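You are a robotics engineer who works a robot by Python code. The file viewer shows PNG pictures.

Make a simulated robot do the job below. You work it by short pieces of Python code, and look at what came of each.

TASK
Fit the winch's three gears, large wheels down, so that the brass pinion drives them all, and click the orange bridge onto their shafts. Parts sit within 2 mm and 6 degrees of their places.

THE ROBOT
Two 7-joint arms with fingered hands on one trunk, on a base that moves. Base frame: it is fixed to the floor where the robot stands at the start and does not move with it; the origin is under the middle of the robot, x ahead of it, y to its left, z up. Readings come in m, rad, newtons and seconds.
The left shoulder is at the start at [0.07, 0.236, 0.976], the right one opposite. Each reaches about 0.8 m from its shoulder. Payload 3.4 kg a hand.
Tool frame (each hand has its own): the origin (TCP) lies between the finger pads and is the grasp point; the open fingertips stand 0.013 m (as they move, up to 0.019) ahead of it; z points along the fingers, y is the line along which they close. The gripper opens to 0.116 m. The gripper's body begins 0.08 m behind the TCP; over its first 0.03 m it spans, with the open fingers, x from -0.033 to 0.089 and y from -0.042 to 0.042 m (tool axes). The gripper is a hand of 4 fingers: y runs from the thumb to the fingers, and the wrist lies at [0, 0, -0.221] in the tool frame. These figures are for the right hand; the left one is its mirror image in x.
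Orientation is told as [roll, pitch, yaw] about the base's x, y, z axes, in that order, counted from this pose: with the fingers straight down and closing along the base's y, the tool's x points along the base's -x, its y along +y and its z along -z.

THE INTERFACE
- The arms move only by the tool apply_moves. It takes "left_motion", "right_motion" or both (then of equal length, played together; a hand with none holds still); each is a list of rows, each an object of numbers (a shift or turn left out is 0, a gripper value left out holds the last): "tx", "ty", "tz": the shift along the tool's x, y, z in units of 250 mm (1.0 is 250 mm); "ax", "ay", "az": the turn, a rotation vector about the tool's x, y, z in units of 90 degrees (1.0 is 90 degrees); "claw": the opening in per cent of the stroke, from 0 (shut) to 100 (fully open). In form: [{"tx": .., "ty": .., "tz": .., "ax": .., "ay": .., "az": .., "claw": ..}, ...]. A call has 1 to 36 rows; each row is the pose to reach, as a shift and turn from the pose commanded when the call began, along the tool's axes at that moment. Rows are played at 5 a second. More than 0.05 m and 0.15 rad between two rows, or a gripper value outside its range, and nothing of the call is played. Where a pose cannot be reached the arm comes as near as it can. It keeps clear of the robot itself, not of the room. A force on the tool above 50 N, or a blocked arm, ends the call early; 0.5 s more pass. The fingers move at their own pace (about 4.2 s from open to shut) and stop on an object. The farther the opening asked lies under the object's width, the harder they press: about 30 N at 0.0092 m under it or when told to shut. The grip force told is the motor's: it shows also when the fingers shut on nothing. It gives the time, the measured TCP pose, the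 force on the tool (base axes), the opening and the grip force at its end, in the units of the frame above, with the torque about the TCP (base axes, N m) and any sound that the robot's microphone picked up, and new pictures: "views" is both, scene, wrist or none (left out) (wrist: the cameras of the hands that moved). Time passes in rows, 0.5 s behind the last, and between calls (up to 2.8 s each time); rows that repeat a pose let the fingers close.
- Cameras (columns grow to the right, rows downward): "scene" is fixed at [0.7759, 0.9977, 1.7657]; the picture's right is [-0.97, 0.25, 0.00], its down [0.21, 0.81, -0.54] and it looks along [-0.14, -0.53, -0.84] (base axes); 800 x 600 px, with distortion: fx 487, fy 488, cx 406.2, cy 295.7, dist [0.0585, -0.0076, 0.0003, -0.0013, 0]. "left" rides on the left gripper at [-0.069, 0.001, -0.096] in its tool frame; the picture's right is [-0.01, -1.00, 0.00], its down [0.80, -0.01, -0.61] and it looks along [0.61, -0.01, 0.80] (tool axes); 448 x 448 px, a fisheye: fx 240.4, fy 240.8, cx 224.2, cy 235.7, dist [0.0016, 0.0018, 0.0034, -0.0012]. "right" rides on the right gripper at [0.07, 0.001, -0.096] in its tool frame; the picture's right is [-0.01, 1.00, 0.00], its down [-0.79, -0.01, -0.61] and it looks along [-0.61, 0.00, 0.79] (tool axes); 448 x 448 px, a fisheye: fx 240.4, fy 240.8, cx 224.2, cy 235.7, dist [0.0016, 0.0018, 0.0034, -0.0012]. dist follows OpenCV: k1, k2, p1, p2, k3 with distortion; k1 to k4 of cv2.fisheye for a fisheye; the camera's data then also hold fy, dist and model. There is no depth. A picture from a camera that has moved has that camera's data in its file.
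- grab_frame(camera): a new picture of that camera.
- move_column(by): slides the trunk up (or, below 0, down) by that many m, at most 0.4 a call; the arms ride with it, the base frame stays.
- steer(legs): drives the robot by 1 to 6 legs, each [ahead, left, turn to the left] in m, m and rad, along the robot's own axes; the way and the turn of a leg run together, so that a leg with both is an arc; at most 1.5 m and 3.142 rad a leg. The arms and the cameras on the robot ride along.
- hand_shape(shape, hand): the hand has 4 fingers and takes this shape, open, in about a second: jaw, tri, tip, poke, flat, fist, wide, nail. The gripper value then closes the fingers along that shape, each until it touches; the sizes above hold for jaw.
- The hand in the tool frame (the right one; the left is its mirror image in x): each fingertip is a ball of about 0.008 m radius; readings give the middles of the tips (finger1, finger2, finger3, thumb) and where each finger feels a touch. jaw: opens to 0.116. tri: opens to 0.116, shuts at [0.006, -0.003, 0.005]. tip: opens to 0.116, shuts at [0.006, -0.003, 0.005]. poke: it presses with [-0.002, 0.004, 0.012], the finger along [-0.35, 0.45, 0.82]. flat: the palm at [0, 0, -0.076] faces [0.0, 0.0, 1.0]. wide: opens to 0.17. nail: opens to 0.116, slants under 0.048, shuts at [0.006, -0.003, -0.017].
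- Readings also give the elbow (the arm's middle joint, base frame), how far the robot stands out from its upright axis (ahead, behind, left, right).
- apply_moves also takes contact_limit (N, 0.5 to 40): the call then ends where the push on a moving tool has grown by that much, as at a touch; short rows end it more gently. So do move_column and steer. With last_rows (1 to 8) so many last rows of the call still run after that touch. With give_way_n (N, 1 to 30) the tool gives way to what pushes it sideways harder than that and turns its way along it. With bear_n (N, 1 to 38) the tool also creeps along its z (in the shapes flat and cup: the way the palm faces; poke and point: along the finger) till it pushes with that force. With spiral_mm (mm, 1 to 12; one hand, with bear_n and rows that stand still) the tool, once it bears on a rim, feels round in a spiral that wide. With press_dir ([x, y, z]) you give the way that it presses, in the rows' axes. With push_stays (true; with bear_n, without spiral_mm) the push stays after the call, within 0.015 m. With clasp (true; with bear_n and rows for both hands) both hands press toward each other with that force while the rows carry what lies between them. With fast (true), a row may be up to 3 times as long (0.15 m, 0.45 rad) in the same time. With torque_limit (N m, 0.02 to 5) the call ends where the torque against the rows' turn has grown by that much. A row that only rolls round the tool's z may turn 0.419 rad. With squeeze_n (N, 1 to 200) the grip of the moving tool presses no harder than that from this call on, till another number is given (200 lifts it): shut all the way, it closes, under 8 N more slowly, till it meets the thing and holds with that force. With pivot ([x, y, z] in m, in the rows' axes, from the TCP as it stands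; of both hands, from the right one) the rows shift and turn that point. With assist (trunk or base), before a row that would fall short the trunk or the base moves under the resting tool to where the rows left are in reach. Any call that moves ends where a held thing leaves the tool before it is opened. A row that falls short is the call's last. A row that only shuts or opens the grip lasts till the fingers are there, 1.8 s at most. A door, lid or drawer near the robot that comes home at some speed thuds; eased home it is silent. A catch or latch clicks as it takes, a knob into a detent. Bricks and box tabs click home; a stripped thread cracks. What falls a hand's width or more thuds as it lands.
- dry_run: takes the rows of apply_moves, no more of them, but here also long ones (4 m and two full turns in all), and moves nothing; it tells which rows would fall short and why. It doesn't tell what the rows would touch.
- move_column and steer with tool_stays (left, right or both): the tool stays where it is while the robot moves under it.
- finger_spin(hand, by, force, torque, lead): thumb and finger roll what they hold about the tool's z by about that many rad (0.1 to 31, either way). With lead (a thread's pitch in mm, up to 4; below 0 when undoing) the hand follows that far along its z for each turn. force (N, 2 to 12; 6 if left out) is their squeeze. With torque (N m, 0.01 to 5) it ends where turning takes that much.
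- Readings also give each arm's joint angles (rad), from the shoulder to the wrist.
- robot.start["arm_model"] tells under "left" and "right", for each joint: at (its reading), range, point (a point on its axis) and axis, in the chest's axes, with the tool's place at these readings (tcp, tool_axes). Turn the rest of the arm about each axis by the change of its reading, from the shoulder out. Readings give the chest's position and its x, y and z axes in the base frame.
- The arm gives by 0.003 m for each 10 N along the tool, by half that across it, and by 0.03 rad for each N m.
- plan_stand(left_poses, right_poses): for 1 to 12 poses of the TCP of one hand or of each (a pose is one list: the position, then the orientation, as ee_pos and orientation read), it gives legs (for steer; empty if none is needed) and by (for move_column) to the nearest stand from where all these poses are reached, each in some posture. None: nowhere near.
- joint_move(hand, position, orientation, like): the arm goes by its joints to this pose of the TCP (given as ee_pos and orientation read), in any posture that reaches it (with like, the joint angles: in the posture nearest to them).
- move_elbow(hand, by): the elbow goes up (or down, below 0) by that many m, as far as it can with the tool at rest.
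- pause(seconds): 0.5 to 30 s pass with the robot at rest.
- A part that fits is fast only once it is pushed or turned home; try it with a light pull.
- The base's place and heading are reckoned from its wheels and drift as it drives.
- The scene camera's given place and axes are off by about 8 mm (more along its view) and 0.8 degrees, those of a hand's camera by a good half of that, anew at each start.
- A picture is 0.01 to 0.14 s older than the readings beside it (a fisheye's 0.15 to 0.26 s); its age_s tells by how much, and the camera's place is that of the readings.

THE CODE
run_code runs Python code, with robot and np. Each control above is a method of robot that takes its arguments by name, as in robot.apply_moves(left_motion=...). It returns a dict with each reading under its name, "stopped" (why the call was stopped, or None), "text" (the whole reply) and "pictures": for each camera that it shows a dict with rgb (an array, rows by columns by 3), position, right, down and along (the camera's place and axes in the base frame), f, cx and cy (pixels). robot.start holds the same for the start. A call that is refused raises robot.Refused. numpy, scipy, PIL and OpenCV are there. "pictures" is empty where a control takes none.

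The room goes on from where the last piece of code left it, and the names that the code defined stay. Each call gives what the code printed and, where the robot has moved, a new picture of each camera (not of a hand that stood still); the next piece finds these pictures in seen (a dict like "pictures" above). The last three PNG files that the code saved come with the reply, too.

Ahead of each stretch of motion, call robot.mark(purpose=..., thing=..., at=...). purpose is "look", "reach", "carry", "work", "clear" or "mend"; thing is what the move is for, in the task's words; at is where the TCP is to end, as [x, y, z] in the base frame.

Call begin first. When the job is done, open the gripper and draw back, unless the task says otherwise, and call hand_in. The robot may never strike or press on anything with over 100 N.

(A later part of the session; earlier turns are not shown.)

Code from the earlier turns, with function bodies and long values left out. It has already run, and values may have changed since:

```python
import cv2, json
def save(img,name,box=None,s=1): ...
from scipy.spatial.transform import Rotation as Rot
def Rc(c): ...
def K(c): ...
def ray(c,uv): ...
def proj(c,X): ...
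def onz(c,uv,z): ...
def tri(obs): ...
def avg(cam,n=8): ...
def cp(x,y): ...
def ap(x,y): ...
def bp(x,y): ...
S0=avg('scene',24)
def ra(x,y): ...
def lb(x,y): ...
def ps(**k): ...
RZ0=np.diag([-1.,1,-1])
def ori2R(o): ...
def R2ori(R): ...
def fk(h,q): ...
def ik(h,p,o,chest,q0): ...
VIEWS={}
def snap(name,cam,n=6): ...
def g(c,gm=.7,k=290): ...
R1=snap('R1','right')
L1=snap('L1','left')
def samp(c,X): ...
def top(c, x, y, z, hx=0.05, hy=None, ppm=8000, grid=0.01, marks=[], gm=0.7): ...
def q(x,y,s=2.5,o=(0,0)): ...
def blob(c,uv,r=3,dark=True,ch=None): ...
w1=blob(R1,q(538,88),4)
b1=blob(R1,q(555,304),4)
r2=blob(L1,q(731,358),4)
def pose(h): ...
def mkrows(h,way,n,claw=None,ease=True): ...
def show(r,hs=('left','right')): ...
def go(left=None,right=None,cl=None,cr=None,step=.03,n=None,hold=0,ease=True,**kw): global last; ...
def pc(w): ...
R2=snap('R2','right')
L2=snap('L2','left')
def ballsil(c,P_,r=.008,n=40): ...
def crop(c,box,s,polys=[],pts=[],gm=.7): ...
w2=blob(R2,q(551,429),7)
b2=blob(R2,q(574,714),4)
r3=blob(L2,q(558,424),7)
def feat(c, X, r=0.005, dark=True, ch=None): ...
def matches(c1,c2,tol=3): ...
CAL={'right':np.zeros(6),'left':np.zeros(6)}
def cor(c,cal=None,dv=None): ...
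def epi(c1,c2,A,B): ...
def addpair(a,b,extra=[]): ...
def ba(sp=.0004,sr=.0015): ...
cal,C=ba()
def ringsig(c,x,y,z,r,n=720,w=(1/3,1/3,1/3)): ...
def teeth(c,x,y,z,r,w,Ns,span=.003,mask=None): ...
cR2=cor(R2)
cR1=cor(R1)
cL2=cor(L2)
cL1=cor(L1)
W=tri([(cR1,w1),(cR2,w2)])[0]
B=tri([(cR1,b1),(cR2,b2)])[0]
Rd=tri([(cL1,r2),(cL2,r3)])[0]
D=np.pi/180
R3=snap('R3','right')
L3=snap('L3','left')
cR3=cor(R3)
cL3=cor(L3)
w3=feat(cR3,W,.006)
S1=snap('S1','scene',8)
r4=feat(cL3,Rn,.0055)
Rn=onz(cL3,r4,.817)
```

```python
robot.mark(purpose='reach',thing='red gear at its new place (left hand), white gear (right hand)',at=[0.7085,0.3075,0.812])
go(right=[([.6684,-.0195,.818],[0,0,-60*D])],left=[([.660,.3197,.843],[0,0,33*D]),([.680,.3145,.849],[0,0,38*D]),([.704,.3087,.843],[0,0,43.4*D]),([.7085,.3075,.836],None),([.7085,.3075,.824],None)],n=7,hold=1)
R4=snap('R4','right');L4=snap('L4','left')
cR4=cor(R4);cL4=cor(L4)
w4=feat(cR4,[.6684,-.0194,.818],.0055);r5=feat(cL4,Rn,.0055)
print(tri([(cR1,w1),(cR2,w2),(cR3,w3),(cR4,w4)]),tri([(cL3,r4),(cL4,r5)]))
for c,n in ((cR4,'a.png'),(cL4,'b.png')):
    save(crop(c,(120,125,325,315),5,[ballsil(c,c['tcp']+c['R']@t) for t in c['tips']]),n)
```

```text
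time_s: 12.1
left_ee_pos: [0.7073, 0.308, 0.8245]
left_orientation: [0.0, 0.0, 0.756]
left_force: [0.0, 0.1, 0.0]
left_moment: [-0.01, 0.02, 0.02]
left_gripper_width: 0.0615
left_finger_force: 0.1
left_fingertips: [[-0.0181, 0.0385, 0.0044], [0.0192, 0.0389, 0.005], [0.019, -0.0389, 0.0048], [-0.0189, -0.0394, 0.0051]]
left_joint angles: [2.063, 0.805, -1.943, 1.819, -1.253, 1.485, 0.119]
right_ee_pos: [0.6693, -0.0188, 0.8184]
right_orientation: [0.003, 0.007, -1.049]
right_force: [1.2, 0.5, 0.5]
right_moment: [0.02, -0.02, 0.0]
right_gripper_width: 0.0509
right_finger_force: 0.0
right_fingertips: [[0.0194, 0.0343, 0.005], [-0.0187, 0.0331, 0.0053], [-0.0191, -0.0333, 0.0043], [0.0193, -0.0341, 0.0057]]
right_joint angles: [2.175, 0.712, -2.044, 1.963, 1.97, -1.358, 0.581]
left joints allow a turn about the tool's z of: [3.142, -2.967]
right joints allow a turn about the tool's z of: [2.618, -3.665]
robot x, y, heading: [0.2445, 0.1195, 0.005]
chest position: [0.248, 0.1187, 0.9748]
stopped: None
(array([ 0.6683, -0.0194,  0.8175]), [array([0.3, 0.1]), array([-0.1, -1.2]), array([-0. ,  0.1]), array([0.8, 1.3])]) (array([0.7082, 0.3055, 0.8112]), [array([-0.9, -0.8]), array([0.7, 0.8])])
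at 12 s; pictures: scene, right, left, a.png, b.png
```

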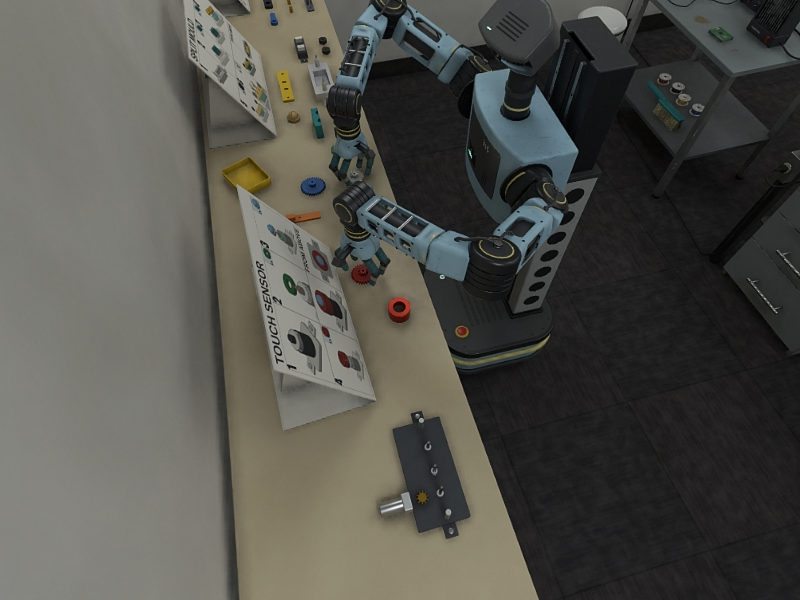

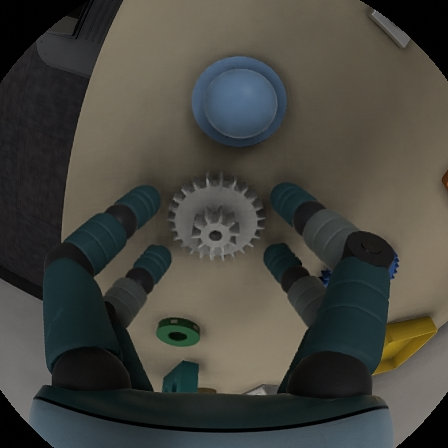

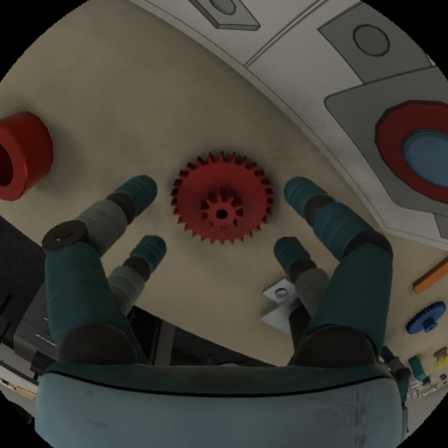

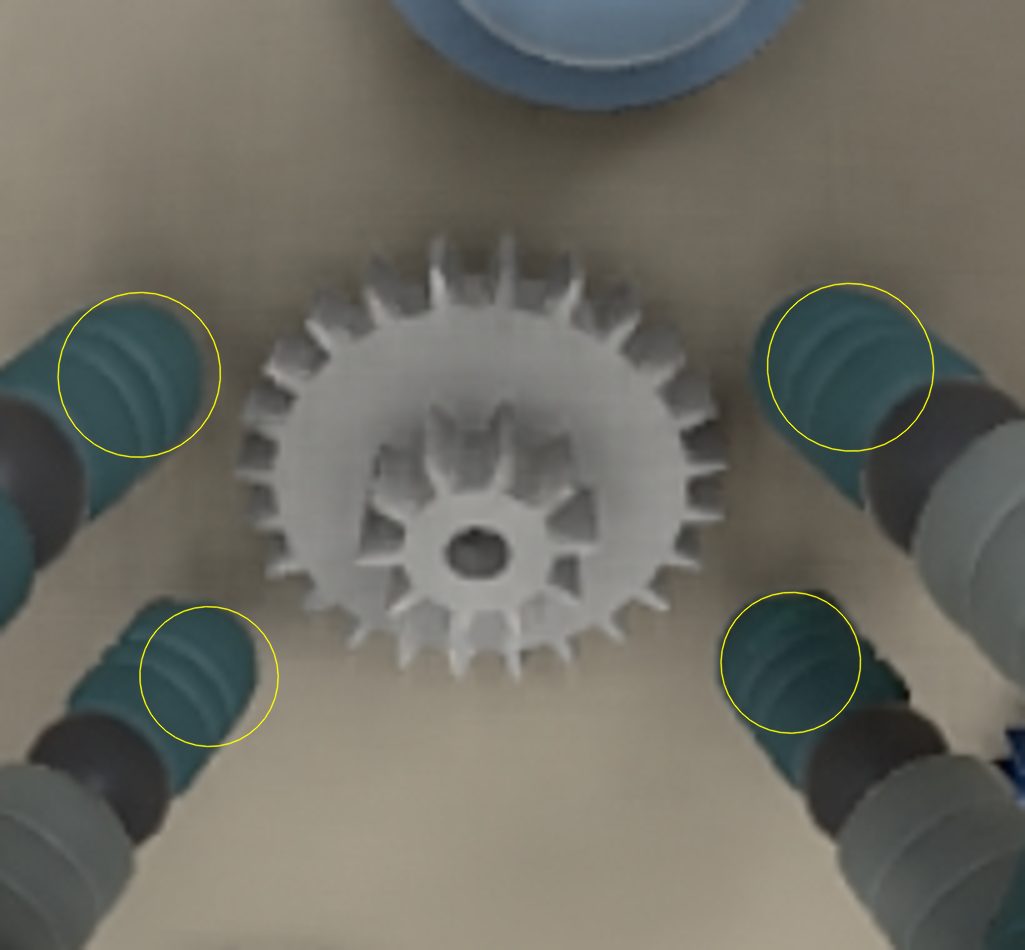

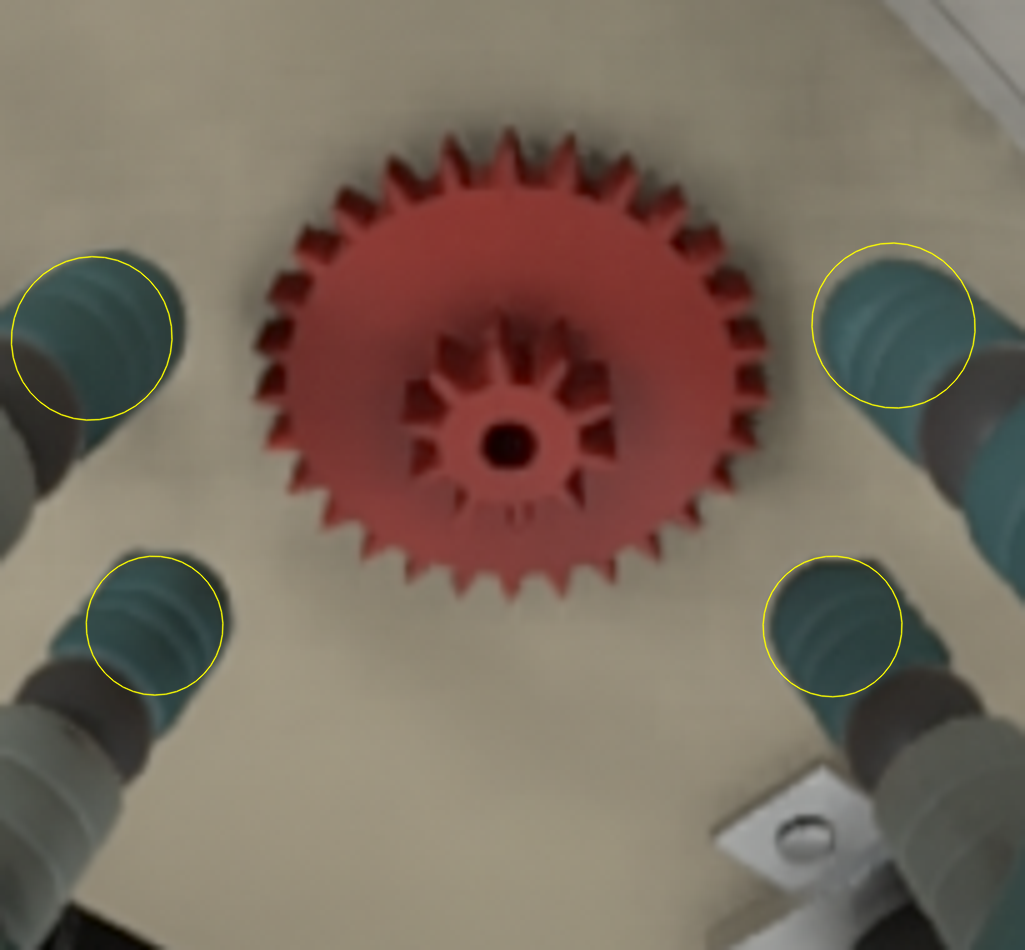

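```python
go(right=[([.6687,-.0192,.8125],[0,0,-60*D])],left=[([.7080,.3072,.8125],[0,0,43.4*D])],n=3,contact_limit=3)
last=robot.apply_moves(left_motion=[{}]*5,right_motion=[{}]*5,bear_n=2);show(last)
R5=snap('R5','right');L5=snap('L5','left')
save(np.hstack([crop(c,(140,145,305,295),4.5) for c in (R5,L5)]),'a.png')
```

```text
time_s: 13.5
left_ee_pos: [0.7091, 0.3077, 0.8163]
left_orientation: [-0.002, 0.0, 0.756]
left_force: [0.3, 0.3, 0.5]
left_moment: [0.02, -0.02, 0.0]
left_gripper_width: 0.0615
left_finger_force: 0.1
left_fingertips: [[-0.0181, 0.0385, 0.0044], [0.0192, 0.0389, 0.005], [0.019, -0.0389, 0.0048], [-0.0189, -0.0394, 0.0051]]
left_joint angles: [2.046, 0.81, -1.95, 1.829, -1.269, 1.466, 0.124]
right_ee_pos: [0.6673, -0.0185, 0.8138]
right_orientation: [-0.005, -0.001, -1.051]
right_force: [-0.2, 0.3, 0.3]
right_moment: [-0.03, -0.01, 0.03]
right_gripper_width: 0.051
right_finger_force: 0.1
right_fingertips: [[0.0194, 0.0343, 0.005], [-0.0187, 0.0331, 0.0053], [-0.0191, -0.0333, 0.0043], [0.0193, -0.0341, 0.0057]]
right_joint angles: [2.168, 0.705, -2.046, 1.967, 1.962, -1.36, 0.59]
left joints allow a turn about the tool's z of: [3.142, -2.967]
right joints allow a turn about the tool's z of: [2.618, -3.665]
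robot x, y, heading: [0.2446, 0.1195, 0.005]
chest position: [0.248, 0.1187, 0.9748]
stopped in row 3 (right hand): the force on the tool changed by as much as was asked; the commanded pose now lies on the row's line, as far along as the tool got
stopped: stopped in row 3 (right hand): the force on the tool changed by as much as was asked; the commanded pose now lies on the row's line, as far along as the tool got
time_s: 14.7
left_ee_pos: [0.708, 0.3079, 0.8142]
left_orientation: [-0.002, 0.0, 0.756]
left_force: [-0.4, -0.8, 0.8]
left_mean force: [0.39, -0.05, 0.11]
left_moment: [0.01, 0.03, 0.02]
left_gripper_width: 0.0615
left_finger_force: 0.0
left_fingertips: [[-0.0181, 0.0385, 0.0044], [0.0192, 0.0389, 0.005], [0.019, -0.0389, 0.0048], [-0.0189, -0.0394, 0.0051]]
left_touch: [-, [0.0189, 0.0437, 0.0128], -, -]
left_joint angles: [2.039, 0.806, -1.951, 1.826, -1.274, 1.461, 0.124]
right_ee_pos: [0.6676, -0.0202, 0.8146]
right_orientation: [-0.001, -0.002, -1.048]
right_force: [0.1, 0.4, 1.1]
right_mean force: [-0.31, 0.6, 1.46]
right_moment: [-0.01, -0.07, 0.02]
right_gripper_width: 0.0514
right_finger_force: 0.1
right_fingertips: [[0.0194, 0.0343, 0.005], [-0.0187, 0.0331, 0.0053], [-0.0191, -0.0333, 0.0043], [0.0193, -0.0341, 0.0057]]
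right_touch: [[0.0202, 0.0367, 0.0121], [-0.0176, 0.0371, 0.0137], -, -]
right_joint angles: [2.168, 0.71, -2.046, 1.97, 1.958, -1.356, 0.59]
left joints allow a turn about the tool's z of: [3.142, -2.967]
right joints allow a turn about the tool's z of: [2.618, -3.665]
robot x, y, heading: [0.2445, 0.1195, 0.005]
chest position: [0.2477, 0.1188, 0.9749]
at 15 s; pictures: scene, right, left, a.png
```

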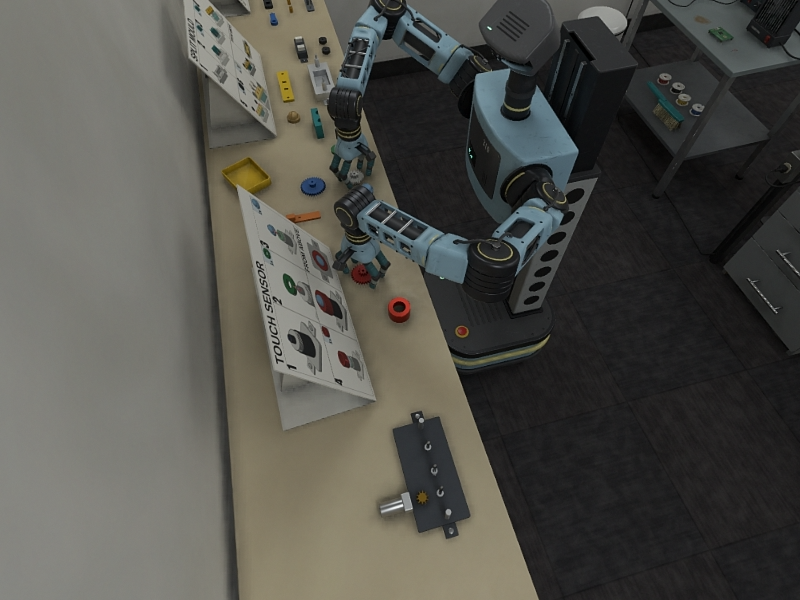

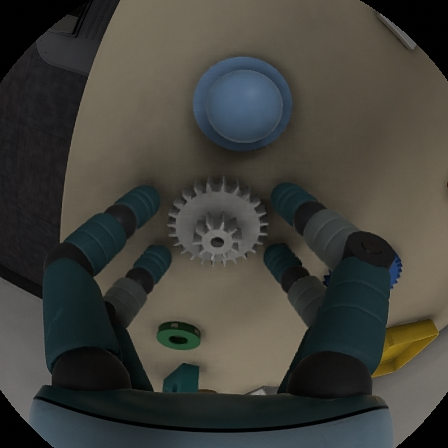

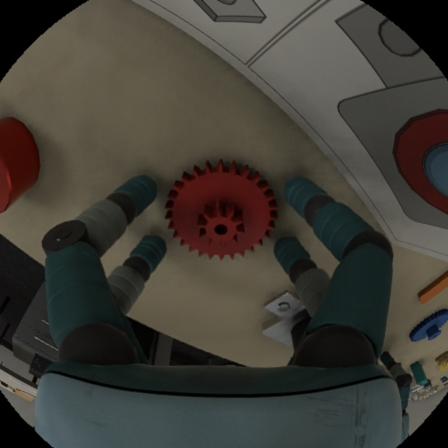

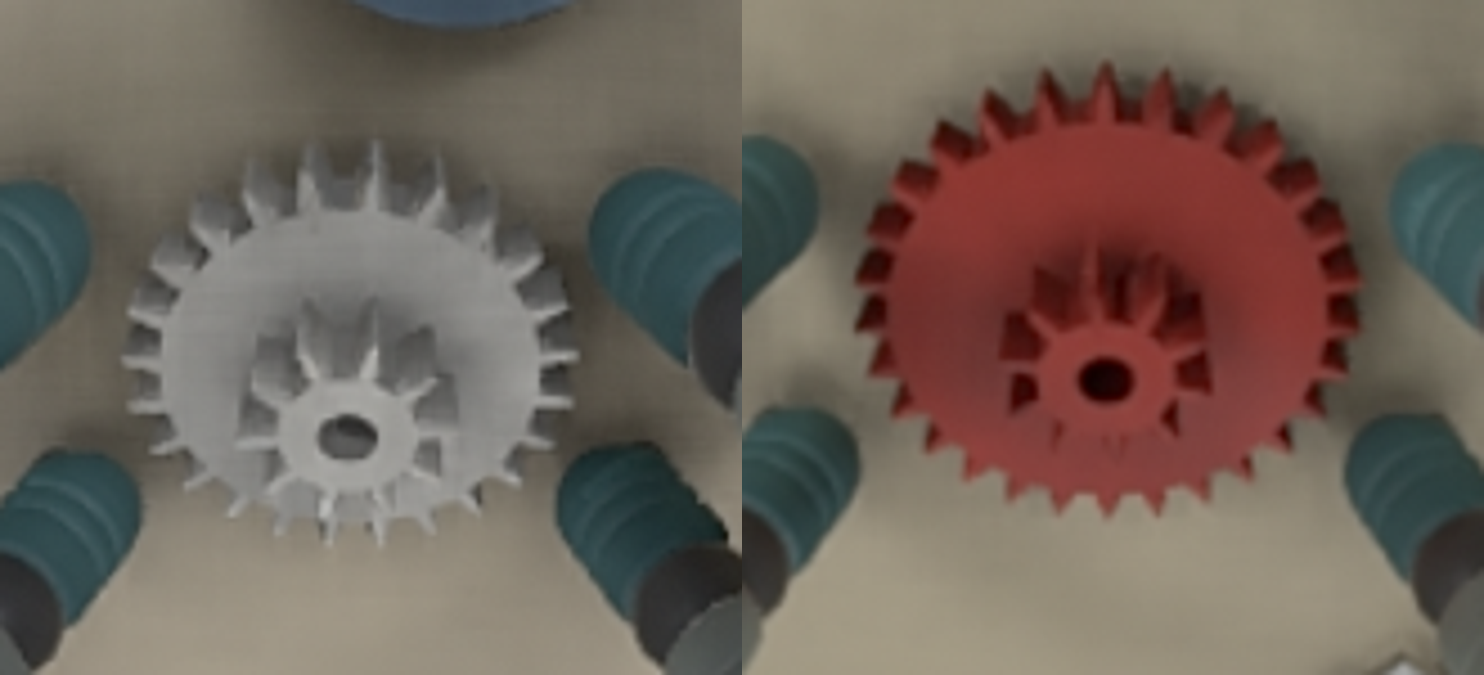

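```python
last=robot.apply_moves(left_motion=[{'claw':0}]*2,right_motion=[{'claw':0}]*2,bear_n=2,squeeze_n=10);show(last)
R6=snap('R6','right');L6=snap('L6','left')
save(np.hstack([crop(c,(140,145,305,295),4.5) for c in (R6,L6)]),'a.png')
```

```text
time_s: 16.7
left_ee_pos: [0.709, 0.3075, 0.8151]
left_orientation: [-0.006, -0.004, 0.757]
left_force: [0.0, 0.4, 4.5]
left_mean force: [0.38, -0.06, 3.72]
left_moment: [-0.01, -0.06, 0.04]
left_gripper_width: 0.0413
left_finger_force: 9.8
left_fingertips: [[-0.0191, 0.0299, 0.0051], [0.0188, 0.0292, 0.0042], [0.019, -0.0283, 0.0045], [-0.0197, -0.0263, 0.0031]]
left_touch: [[-0.0173, 0.0251, 0.0069], [0.0173, 0.0259, 0.0079], [0.018, -0.0228, 0.007], [-0.0184, -0.0222, 0.0062]]
left_joint angles: [2.04, 0.808, -1.951, 1.824, -1.274, 1.461, 0.124]
right_ee_pos: [0.6679, -0.0191, 0.8172]
right_orientation: [-0.001, -0.003, -1.049]
right_force: [1.0, 0.4, 11.9]
right_mean force: [0.6, 0.64, 9.48]
right_moment: [-0.04, -0.03, 0.0]
right_gripper_width: 0.0259
right_finger_force: 8.7
right_fingertips: [[0.0187, 0.019, 0.0034], [-0.0189, 0.0193, 0.0021], [-0.0189, -0.0168, 0.0024], [0.0194, -0.0173, 0.0026]]
right_touch: [[0.0175, 0.019, 0.011], [-0.0185, 0.0198, 0.0111], [-0.0184, -0.0169, 0.0111], [0.0183, -0.0172, 0.0114]]
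right_joint angles: [2.171, 0.709, -2.04, 1.962, 1.965, -1.365, 0.585]
left joints allow a turn about the tool's z of: [3.142, -2.967]
right joints allow a turn about the tool's z of: [2.618, -3.665]
robot x, y, heading: [0.2446, 0.1195, 0.005]
chest position: [0.2453, 0.1198, 0.9763]
at 17 s; pictures: scene, right, left, a.png
```

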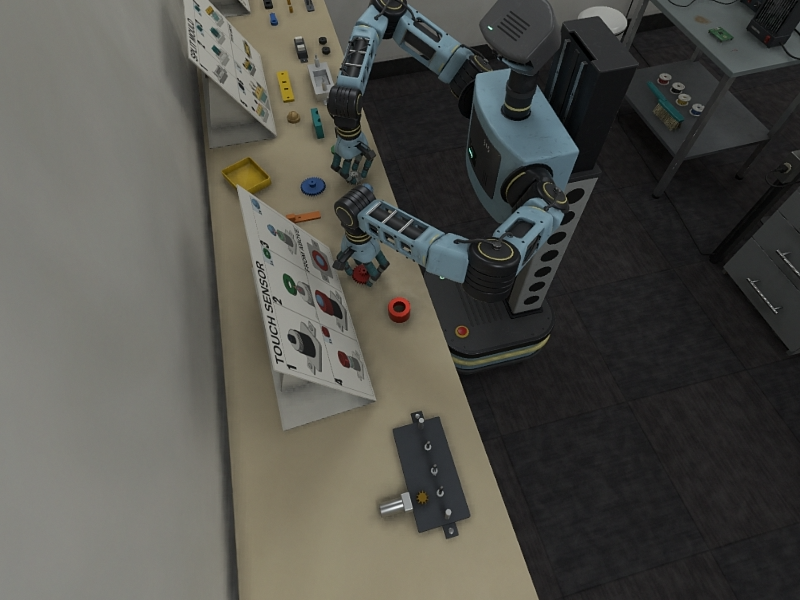

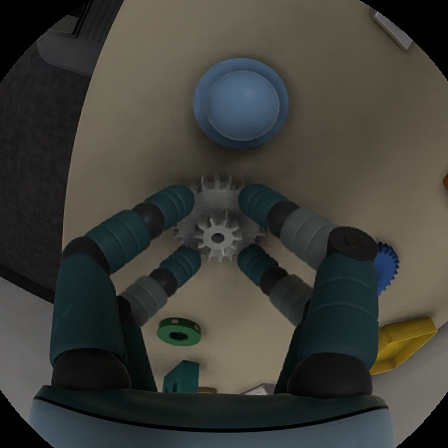

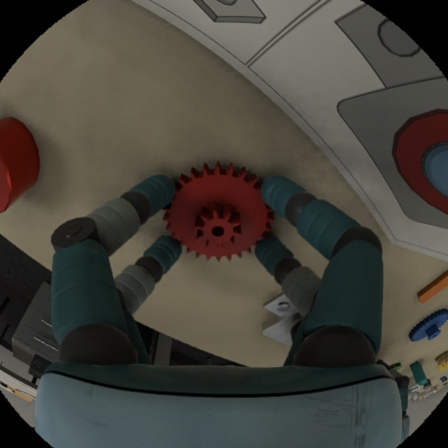

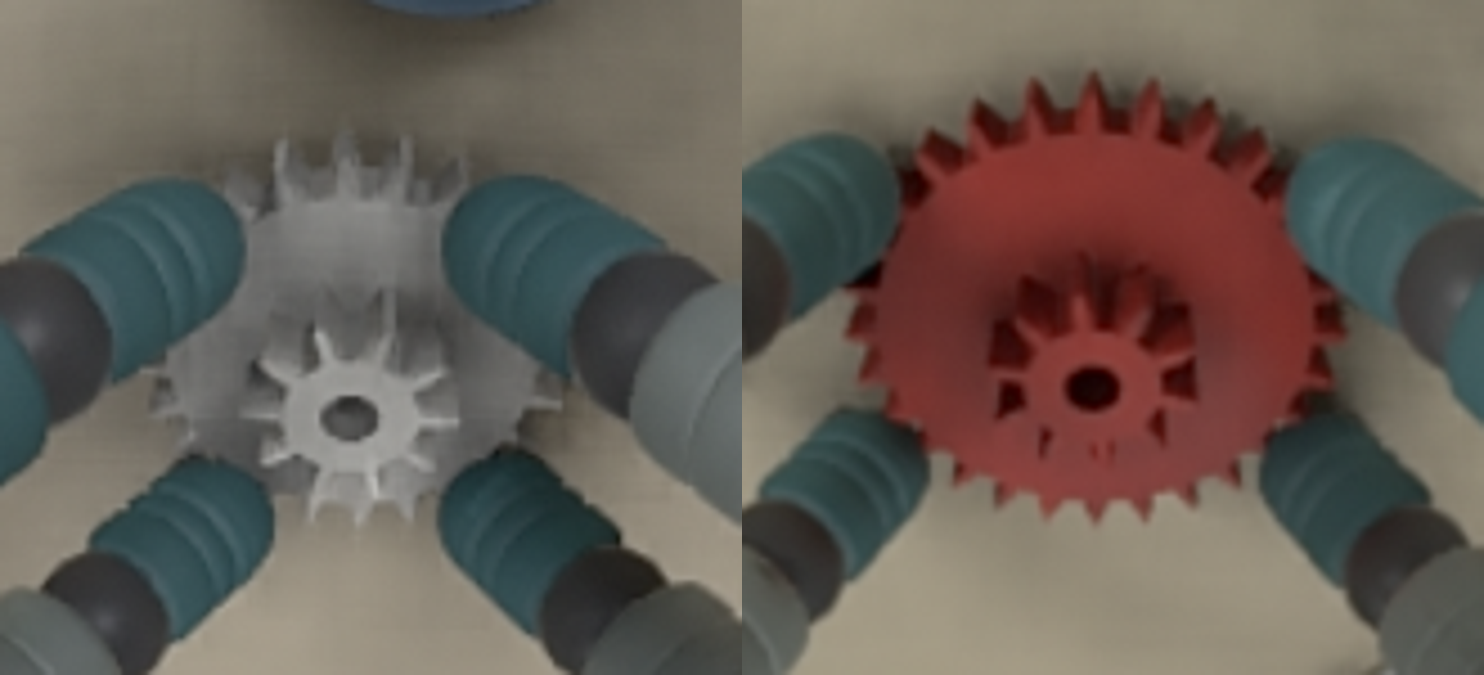

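```python
from scipy.optimize import minimize
from scipy.ndimage import map_coordinates,gaussian_filter
def gear_edges(N,rr,rt,wb,wt):
    P_=[];Nn=[]
    for k in range(N):
        a=2*np.pi*k/N;Rz=np.array([[np.cos(a),-np.sin(a)],[np.sin(a),np.cos(a)]])
        for s in (1,-1):
            for u in (.25,.5,.75):
                P_.append(Rz@[rr+(rt-rr)*u,s*(wb+(wt-wb)*u)/2]);n=np.array([(wb-wt)/2,s*(rt-rr)]);Nn.append(Rz@n/np.linalg.norm(n))
        for u in (.38,.5,.62):
            b=a+u*2*np.pi/N;n=np.array([np.cos(b),np.sin(b)]);P_.append(rr*n);Nn.append(n)
    return np.array(P_),np.array(Nn)
def circ(r,n=40,sg=1):
    t=np.arange(n)*2*np.pi/n;nn=np.c_[np.cos(t),np.sin(t)];return r*nn,sg*nn
def z3(a,z): return np.c_[a,np.full(len(a),z)]
def gmodel(name,h,ph):
    N={'white':24,'red':28,'blue':32}[name]
    a,an=gear_edges(N,N*.001-.0024,N*.001+.002,.0024,.0008)
    if name=='blue': b,bn=circ(.011,60)
    else:
        b,bn=gear_edges(10,.0076,.012,.0022,.0008);Rz=Rot.from_euler('z',ph).as_matrix()[:2,:2];b=b@Rz.T;bn=bn@Rz.T
    c,cn=circ(.003,40,-1)
    return np.r_[z3(a,0),z3(b,h),z3(c,h)],z3(np.r_[an,bn,cn],0),np.r_[np.zeros(len(a)),np.ones(len(b)),np.full(len(c),2)]
CH={'white':(0,0,1.),'red':(1.,-.6,0),'blue':(-.6,0,1.)}
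def fingermask(c):
    im=c['rgb'];m=((im[...,1]>im[...,0]*1.25+2)&(im[...,2]<im[...,1]*1.35)).astype(np.uint8)
    return cv2.dilate(cv2.morphologyEx(m,cv2.MORPH_OPEN,np.ones((3,3),np.uint8)),np.ones((7,7),np.uint8))
def fitgear(c,name,X,yaw,h=.013,ph=0.,tilt=(0,0),free=(0,1,2,3,4,5),sig=(1.2,.5)):
    # params: x,y,z (wheel top, mm), tilt x,y, yaw (deg), h (mm), ph (deg)
    p=np.r_[np.array(X)*1000,tilt,yaw,h*1000,ph].astype(float);free=list(free);fm=fingermask(c)
    def pts(p):
        E,Nn,k=gmodel(name,p[6]/1000,p[7]*D);R=Rot.from_rotvec([p[3]*D,p[4]*D,0]).as_matrix()@Rot.from_euler('z',p[5]*D).as_matrix()
        return E@R.T+p[:3]/1000,Nn@R.T,k,R
    for sg in sig:
        I=gaussian_filter(c['rgb']@np.array(CH[name]),sg)
        E,Nn,k,R=pts(p);uv=proj(c,E);vis=map_coordinates(fm,uv[:,::-1].T,order=0)==0
        cl=R.T@(c['position']-p[:3]/1000);El=(E-p[:3]/1000)@R
        for u in np.linspace(0,1,6):
            Q=El+(cl-El)*(u*p[6]/1000/cl[2]);vis&=~((k==0)&(np.hypot(Q[:,0],Q[:,1])<.013))
        def F(v):
            pp=p.copy();pp[free]=v;E,Nn,k,_=pts(pp);E=E[vis];Nn=Nn[vis]
            d=map_coordinates(I,proj(c,E-Nn*.0005)[:,::-1].T,order=1)-map_coordinates(I,proj(c,E+Nn*.0005)[:,::-1].T,order=1)
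            return -np.mean(np.arcsinh(d/8))
        st=np.array([.5,.5,.8,1.5,1.5,1.5,.7,3])[free]
        for _ in range(2):
            s=minimize(F,p[free],method='Nelder-Mead',options=dict(xatol=.01,fatol=1e-5,maxfev=900,initial_simplex=np.r_[[p[free]],p[free]+np.diag(st)]));p[free]=s.x
    E,_,_,R=pts(p)
    return p,-s.fun,proj(c,E[vis]),R
def dots(c,box,s,uv):
    im=crop(c,box,s)
    for p in uv: cv2.circle(im,tuple(int(v) for v in ((p+.5-box[:2])*s-.5).round()),1,(0,255,0),-1)
    return im
ims=[]
for n,name,X,yaw,ph in [('R2','white',[.6684,-.0194,.805],7.4,-9),('R3','white',[.6684,-.0194,.805],7.4,-9),('R4','white',[.6684,-.0194,.805],7.4,-9),('R5','white',[.6684,-.0194,.805],7.4,-9),('R6','white',[.6684,-.0194,.805],2,-9),('L2','red',[.6542,.3217,.803],5.8,9),('L3','red',[.7082,.3065,.803],4.8,9),('L4','red',[.7085,.3065,.800],4.8,9),('L5','red',[.7085,.3065,.800],4.8,9),('L6','red',[.7085,.3065,.800],4.8,9)]:
    c=cor(VIEWS[n]);hp=feat(c,np.array(X)+[0,0,.013],.0055);X=onz(c,hp,X[2]+.013)-[0,0,.013]
    p,sc,uv,_=fitgear(c,name,X,yaw,ph=ph,free=(0,1,2,5,6,7));print(n,p.round(2),round(sc,2))
    if n in('R5','L5'): ims.append(dots(c,(150,150,295,280),5,uv))
save(np.hstack(ims),'a.png')
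```

```text
R2 [668.28 -19.43 809.57   0.     0.     7.41  10.29 -10.18] 1.97
R3 [667.46 -18.06 809.65   0.     0.     7.25  10.16  -9.91] 1.9
R4 [667.01 -17.96 808.87   0.     0.     7.37  10.17 -10.49] 1.94
R5 [667.23 -18.52 809.55   0.     0.     7.46  10.09 -10.73] 1.98
R6 [668.04 -18.43 808.92   0.     0.     0.57  10.17 -10.5 ] 1.77
L2 [653.58 321.5  805.41   0.     0.     5.64  10.     9.33] 1.15
L3 [708.39 306.92 805.31   0.     0.     4.73  10.19   8.98] 1.5
L4 [708.77 306.56 802.06   0.     0.     4.82  10.04   9.15] 1.21
L5 [709.1  307.81 804.19   0.     0.     4.84  10.16   9.15] 1.26
L6 [706.35 307.13 805.26   0.     0.     4.52  10.24   9.49] 1.21
at 17 s; pictures: a.png
```

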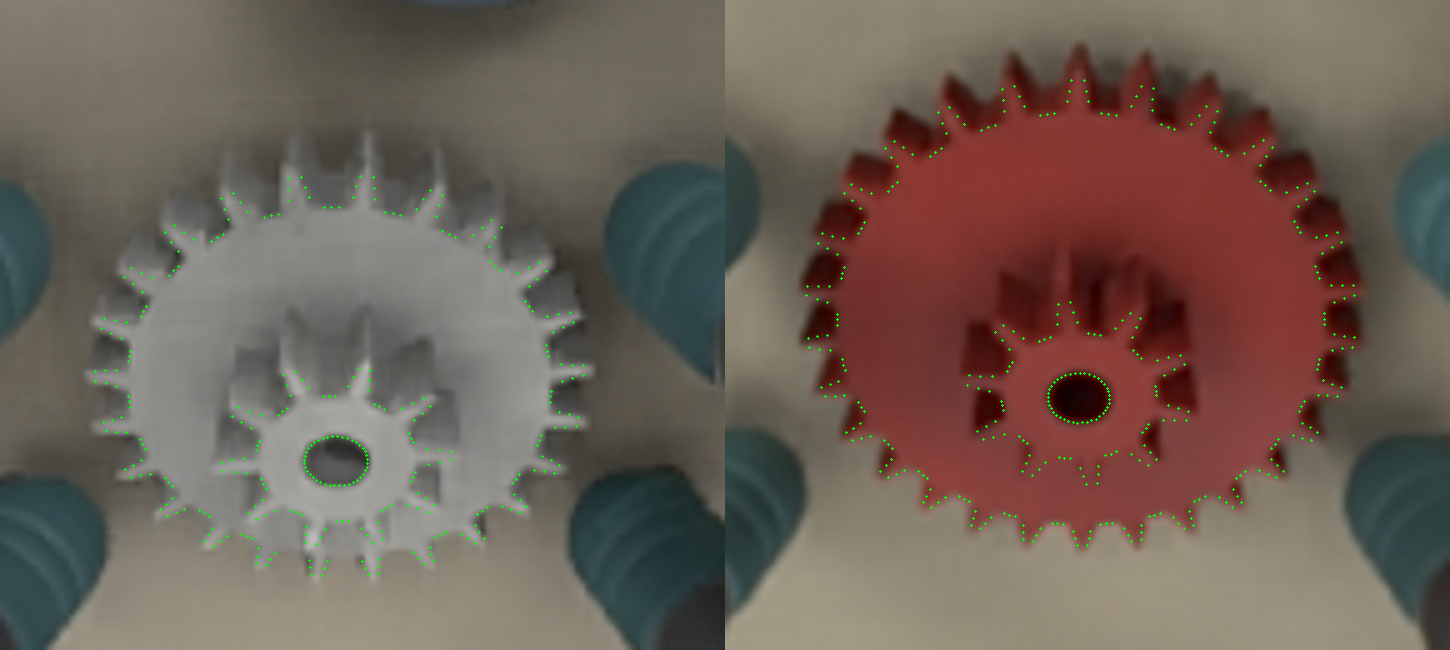

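```python
MNT={}
for h,pn in (('right',[.07,.001,-.096]),('left',[-.069,.001,-.096])):
    V=[c for c in VIEWS.values() if c.get('hand')==h]
    Pp=np.array([c['R'].T@(c['position']-c['tcp']) for c in V]);Rr=Rot.from_matrix([c['R'].T@Rc(c) for c in V])
    print(h,Pp.mean(0),Pp.std(0),Rr.as_rotvec().std(0));MNT[h]=(np.array(pn),Rr.mean().as_matrix())
def at(c,p=np.zeros(3),R=RZ0):
    # the calibrated camera for a tool pose p,R
    d=dict(c);pm,Rm=MNT[c['hand']];d['position']=p+R@pm;d['right'],d['down'],d['along']=(R@Rm).T;return cor(d)
def intool(c,name,xt,yaw,ph,free=(0,1,2,5),tilt=(0,0)):
    cc=at(c);X=RZ0@np.array(xt);hh=HH[name]
    X=onz(cc,feat(cc,X+[0,0,hh],.0055),X[2]+hh)-[0,0,hh]
    p,sc,uv,R=fitgear(cc,name,X,yaw,h=hh,ph=ph,free=free,tilt=tilt);return RZ0@p[:3],p,sc,uv,R
HH={'white':.0101,'red':.0101,'blue':.014}
for n,name,zt,yaw,ph in [('R2','white',.078,7.4,-10.4),('R3','white',.024,67.4,-10.4),('R4','white',.011,67.4,-10.4),('R5','white',.007,67.4,-10.4),('R6','white',.01,60.6,-10.4),('L2','red',.079,5.7,9.2),('L4','red',.019,4.8-43.4,9.2),('L5','red',.009,4.8-43.4,9.2),('L6','red',.009,4.5-43.4,9.2)]:
    c=VIEWS[n];t,p,sc,uv,_=intool(c,name,[0,0,zt],yaw,ph);print(n,t.round(2),p[5].round(2),round(sc,2),'base',c['tcp']+c['R']@t/1000)
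    if n[1] in '56':
        t,p,sc,uv,_=intool(c,name,[0,0,zt],yaw,ph,free=range(6));print('   tilt',t.round(2),p[3:6].round(2),round(sc,2))
```

```text
right [ 0.0701  0.0019 -0.0947] [0.0006 0.0005 0.0005] [0.0012 0.0014 0.0011]
left [-0.069  -0.0003 -0.0945] [0.0006 0.0007 0.0006] [0.0015 0.0015 0.0009]
R2 [ 7.56  0.41 74.  ] 7.32 1.97 base [ 0.6681 -0.0206  0.8115]
R3 [ 1.04  0.08 20.65] 67.56 1.89 base [ 0.6667 -0.0189  0.811 ]
R4 [ 1.38 -1.46  7.68] 67.47 1.94 base [ 0.6673 -0.0183  0.8107]
R5 [ 0.89 -0.49  3.21] 67.48 1.98 base [ 0.6667 -0.0197  0.8114]
   tilt [ 0.9  -0.49  3.19] [-0.13 -0.08 67.43] 1.98
R6 [ 0.3  -0.32  7.34] 60.62 1.77 base [ 0.6675 -0.019   0.8099]
   tilt [ 0.46 -0.32  7.15] [-0.07  0.27 60.56] 1.77
L2 [-2.6   0.07 78.72] 5.4 1.15 base [0.6541 0.3228 0.807 ]
L4 [-0.04  0.57 21.65] -38.44 1.21 base [0.7069 0.3084 0.8028]
L5 [-0.06  0.88  7.57] -38.45 1.26 base [0.7075 0.3086 0.8066]
   tilt [-0.01  0.89  7.46] [  0.33   1.13 -38.5 ] 1.27
L6 [0.92 2.31 7.5 ] -38.66 1.2 base [0.7068 0.3085 0.8076]
   tilt [1.04 2.4  7.45] [  0.66   1.02 -38.88] 1.21
at 17 s; pictures: none, as the robot has not moved
```

```python
def setcam(h,pt): CAL[h][3:]=MNT[h][1].T@(np.array(pt)-MNT[h][0])
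def getcam(h): return MNT[h][0]+MNT[h][1]@CAL[h][3:]
print(getcam('right'),getcam('left'))
setcam('right',[.0706,getcam('right')[1],-.0923]);setcam('left',getcam('left')+[-.0008,-.0008,0])
PA={'right':np.array([.019,0,0]),'left':np.array([-.019,0,0])}
def tcp_for(h,xy,z,yaw,off=None):
    R=ori2R([0,0,yaw*D]);p=np.r_[xy[:2],0]-R@(PA[h] if off is None else np.array(off));p[2]=z;return (p,R)
Wg=np.array([.6680,-.0200]);Rg=np.array([.7075,.3080])
robot.mark(purpose='mend',thing='white and red gears: grip anew by the small pinions',at=list(tcp_for('right',Wg,.821,-81.9)[0]))
rr=mkrows('right',[(pose('right')[0]+[0,0,.009],None)],2,ease=False)
rr[1]['claw']=pc(.036)
rr+=[mkrows('right',[tcp_for('right',Wg,.826,-60-21.9*u,PA['right']*u)],1)[0] for u in (.1,.4,.75,1,1)]
ll=[{'claw':pc(.052)},{'claw':pc(.052),'tz':-.001/.25},{'tz':-.008/.25}]+[mkrows('left',[tcp_for('left',Rg,.8245,43.4+6.4*u,PA['left']*u)],1,claw=pc(w))[0] for u,w in ((.1,.052),(.55,.036),(1,.036),(1,.036))]
last=robot.apply_moves(left_motion=ll,right_motion=rr);show(last)
R7=snap('R7','right');L7=snap('L7','left')
ims=[]
for c,name,xt,yaw,ph in [(R7,'white',[.019,0,.017],82.5,-10.4),(L7,'red',[-.019,0,.017],4.5-49.8,9.2)]:
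    t,p,sc,uv,_=intool(c,name,xt,yaw,ph);print(name,t.round(2),p[5].round(2),round(sc,2));ims.append(dots(c,(140,115,305,295),4.5,uv))
save(np.hstack(ims),'a.png')
```

```text
[ 0.0722  0.0036 -0.0956] [-0.0689 -0.001  -0.0973]
time_s: 19.3
left_ee_pos: [0.6946, 0.2944, 0.8236]
left_orientation: [0.013, 0.002, 0.871]
left_force: [-0.4, 0.3, 0.4]
left_moment: [0.02, 0.01, -0.02]
left_gripper_width: 0.0354
left_finger_force: 0.1
left_fingertips: [[-0.0193, 0.0243, 0.0042], [0.0196, 0.0235, 0.0051], [0.019, -0.0247, 0.004], [-0.0193, -0.0251, 0.0043]]
left_joint angles: [2.063, 0.789, -1.939, 1.862, -1.243, 1.48, 0.291]
right_ee_pos: [0.6699, -0.0393, 0.8219]
right_orientation: [0.005, -0.005, -1.427]
right_force: [-0.3, 0.0, 0.6]
right_moment: [0.01, -0.01, -0.04]
right_gripper_width: 0.0371
right_finger_force: 0.0
right_fingertips: [[0.0193, 0.0247, 0.0046], [-0.0195, 0.0265, 0.004], [-0.0189, -0.0256, 0.0043], [0.0193, -0.0264, 0.0033]]
right_joint angles: [2.225, 0.759, -2.093, 1.979, 1.977, -1.365, 0.913]
left joints allow a turn about the tool's z of: [3.316, -2.967]
right joints allow a turn about the tool's z of: [2.269, -4.014]
robot x, y, heading: [0.2445, 0.1195, 0.005]
chest position: [0.2483, 0.1191, 0.9758]
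white [17.81 -0.25 15.43] 82.39 1.98
red [-20.05   0.68  16.32] -49.98 0.18
at 19 s; pictures: scene, right, left, a.png
```

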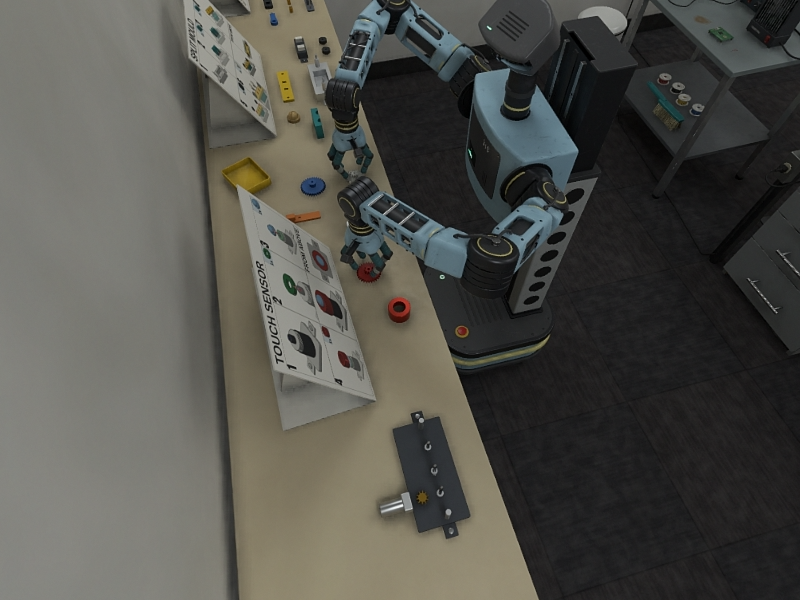

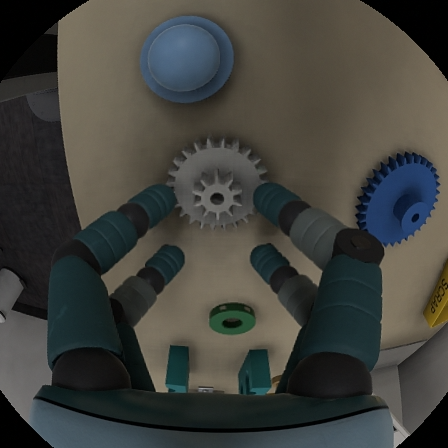

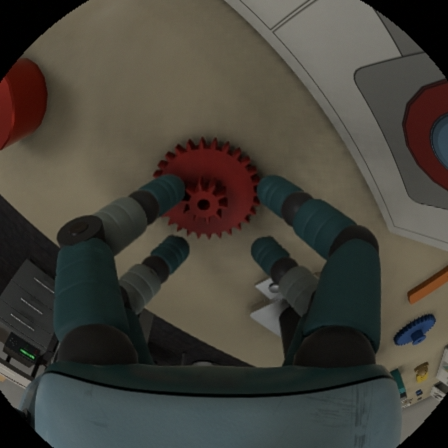

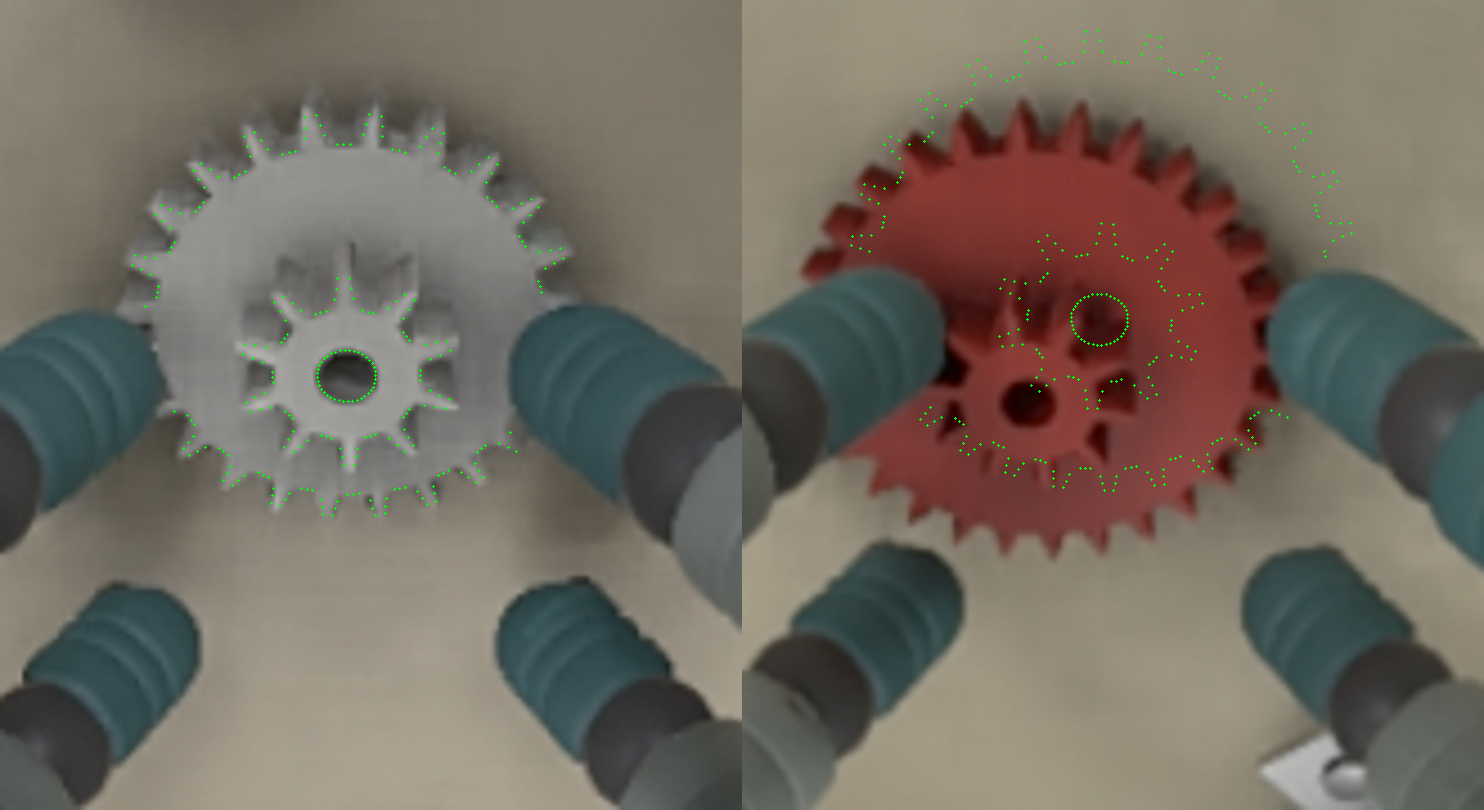

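```python
def intool_px(c,name,uv,zt,ph,free=(0,1,2,5),yaws=None):
    cc=at(c);X=onz(cc,uv,-zt+HH[name]);X=onz(cc,feat(cc,X,.0055),X[2]);N={'white':24,'red':28,'blue':32}[name]
    I=gaussian_filter(c['rgb']@np.array(CH[name]),.8);E,Nn,k=gmodel(name,HH[name],ph*D);best=[]
    for y in (yaws if yaws is not None else np.arange(0,180 if name!='blue' else 11.25,.75)):
        R=Rot.from_euler('z',y*D).as_matrix();e=E@R.T+X-[0,0,HH[name]];n=Nn@R.T
        best.append((np.mean(np.arcsinh((map_coordinates(I,proj(cc,e-n*.0005)[:,::-1].T,order=1)-map_coordinates(I,proj(cc,e+n*.0005)[:,::-1].T,order=1))/8)),y))
    p,sc,uv,R=fitgear(cc,name,X-[0,0,HH[name]],max(best)[1],h=HH[name],ph=ph,free=free);return RZ0@p[:3],p,sc,uv,R
t,p,sc,uv,_=intool_px(L7,'red',(204,204),.0163,9.2);print(t,p,sc);Rg=L7['tcp']+L7['R']@t/1000;print(Rg,(p[5]+49.9)%12.857,(p[5]+49.9+9.2)%36)
save(dots(L7,(140,115,305,295),4.5,uv),'a.png')
```

```text
[-10.2999   8.5054  15.6464] [ 10.2999   8.5054 -15.6464   0.       0.     143.3785  10.1      9.2   ] 1.1766566822355122
[0.6946 0.3079 0.808 ] 0.42348126858644264 22.47848126858642
at 19 s; pictures: a.png
```

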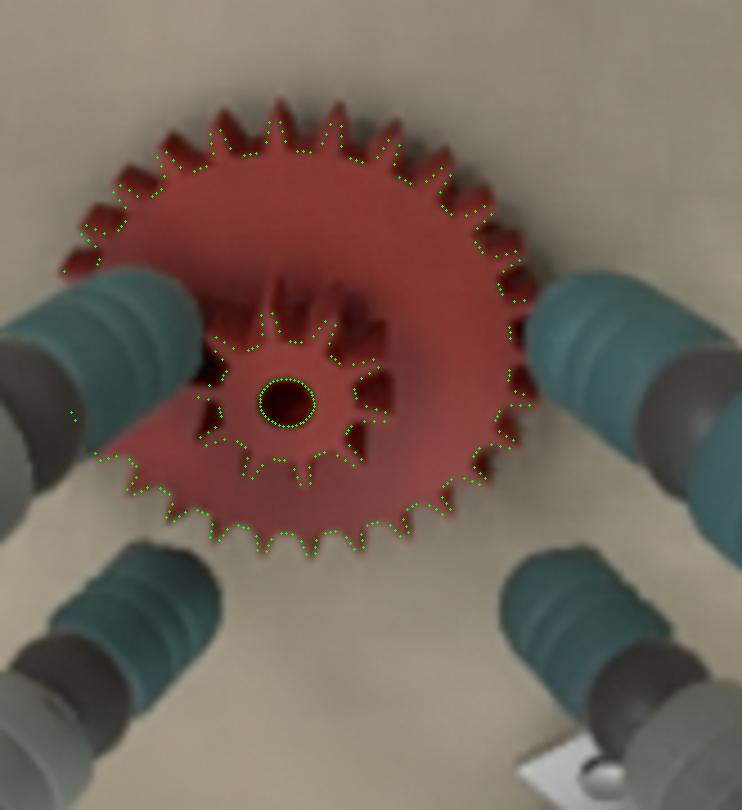

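```python
p,R=pose('right')
go(right=[(p+R@[-.0014,.0002,.002],[0,0,-81.9*D])],left=[tcp_for('left',Rg,.8222,58.5)],cr=pc(.029),cl=lambda u:pc(.036 if u<.9 else .029),n=3,hold=1)
R8=snap('R8','right');L8=snap('L8','left')
def both(cs,free=(0,1,2,5)):
    ims=[];out=[]
    for c,name,xt,yaw in cs:
        t,p,sc,uv,R=intool(c,name,xt,yaw,{'white':-10.4,'red':9.2,'blue':0}[name],free=free);print(name,t.round(2),p[3:6].round(2),round(sc,2));ims.append(dots(c,(140,115,305,295),4.5,uv));out.append((t,p,R))
    save(np.hstack(ims),'a.png');return out
o=both([(R8,'white',[.019,0,.0135],82.5),(L8,'red',[-.019,0,.014],134.8)])
```

```text
time_s: 21.6
left_ee_pos: [0.6837, 0.2912, 0.8213]
left_orientation: [-0.002, -0.006, 1.014]
left_force: [-0.1, 0.1, 3.4]
left_moment: [0.05, 0.0, -0.03]
left_gripper_width: 0.029
left_finger_force: 0.0
left_fingertips: [[-0.0191, 0.0219, 0.0039], [0.0196, 0.0218, 0.0051], [0.0191, -0.0216, 0.005], [-0.0194, -0.0221, 0.0046]]
left_touch: [[-0.017, 0.0239, 0.0144], -, -, [-0.0152, -0.0234, 0.0145]]
left_joint angles: [2.077, 0.808, -1.946, 1.922, -1.255, 1.459, 0.473]
right_ee_pos: [0.6711, -0.0406, 0.8216]
right_orientation: [-0.006, 0.003, -1.424]
right_force: [-0.1, 0.4, 5.3]
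right_moment: [0.13, -0.06, 0.03]
right_gripper_width: 0.0291
right_finger_force: 0.2
right_fingertips: [[0.0197, 0.0214, 0.0044], [-0.0185, 0.023, 0.0044], [-0.0198, -0.0219, 0.0042], [0.0179, -0.0228, 0.0055]]
right_touch: [[0.0174, 0.0249, 0.0142], -, -, [0.0213, -0.0251, 0.0137]]
right_joint angles: [2.217, 0.761, -2.091, 1.967, 1.983, -1.367, 0.899]
left joints allow a turn about the tool's z of: [3.491, -2.793]
right joints allow a turn about the tool's z of: [2.269, -3.84]
robot x, y, heading: [0.2446, 0.1195, 0.005]
chest position: [0.247, 0.1198, 0.9758]
stopped: None
white [18.73 -2.77 14.48] [ 0.    0.   80.98] 1.97
red [-19.12  -1.09  14.65] [  0.     0.   135.53] 1.31
at 22 s; pictures: scene, right, left, a.png
```

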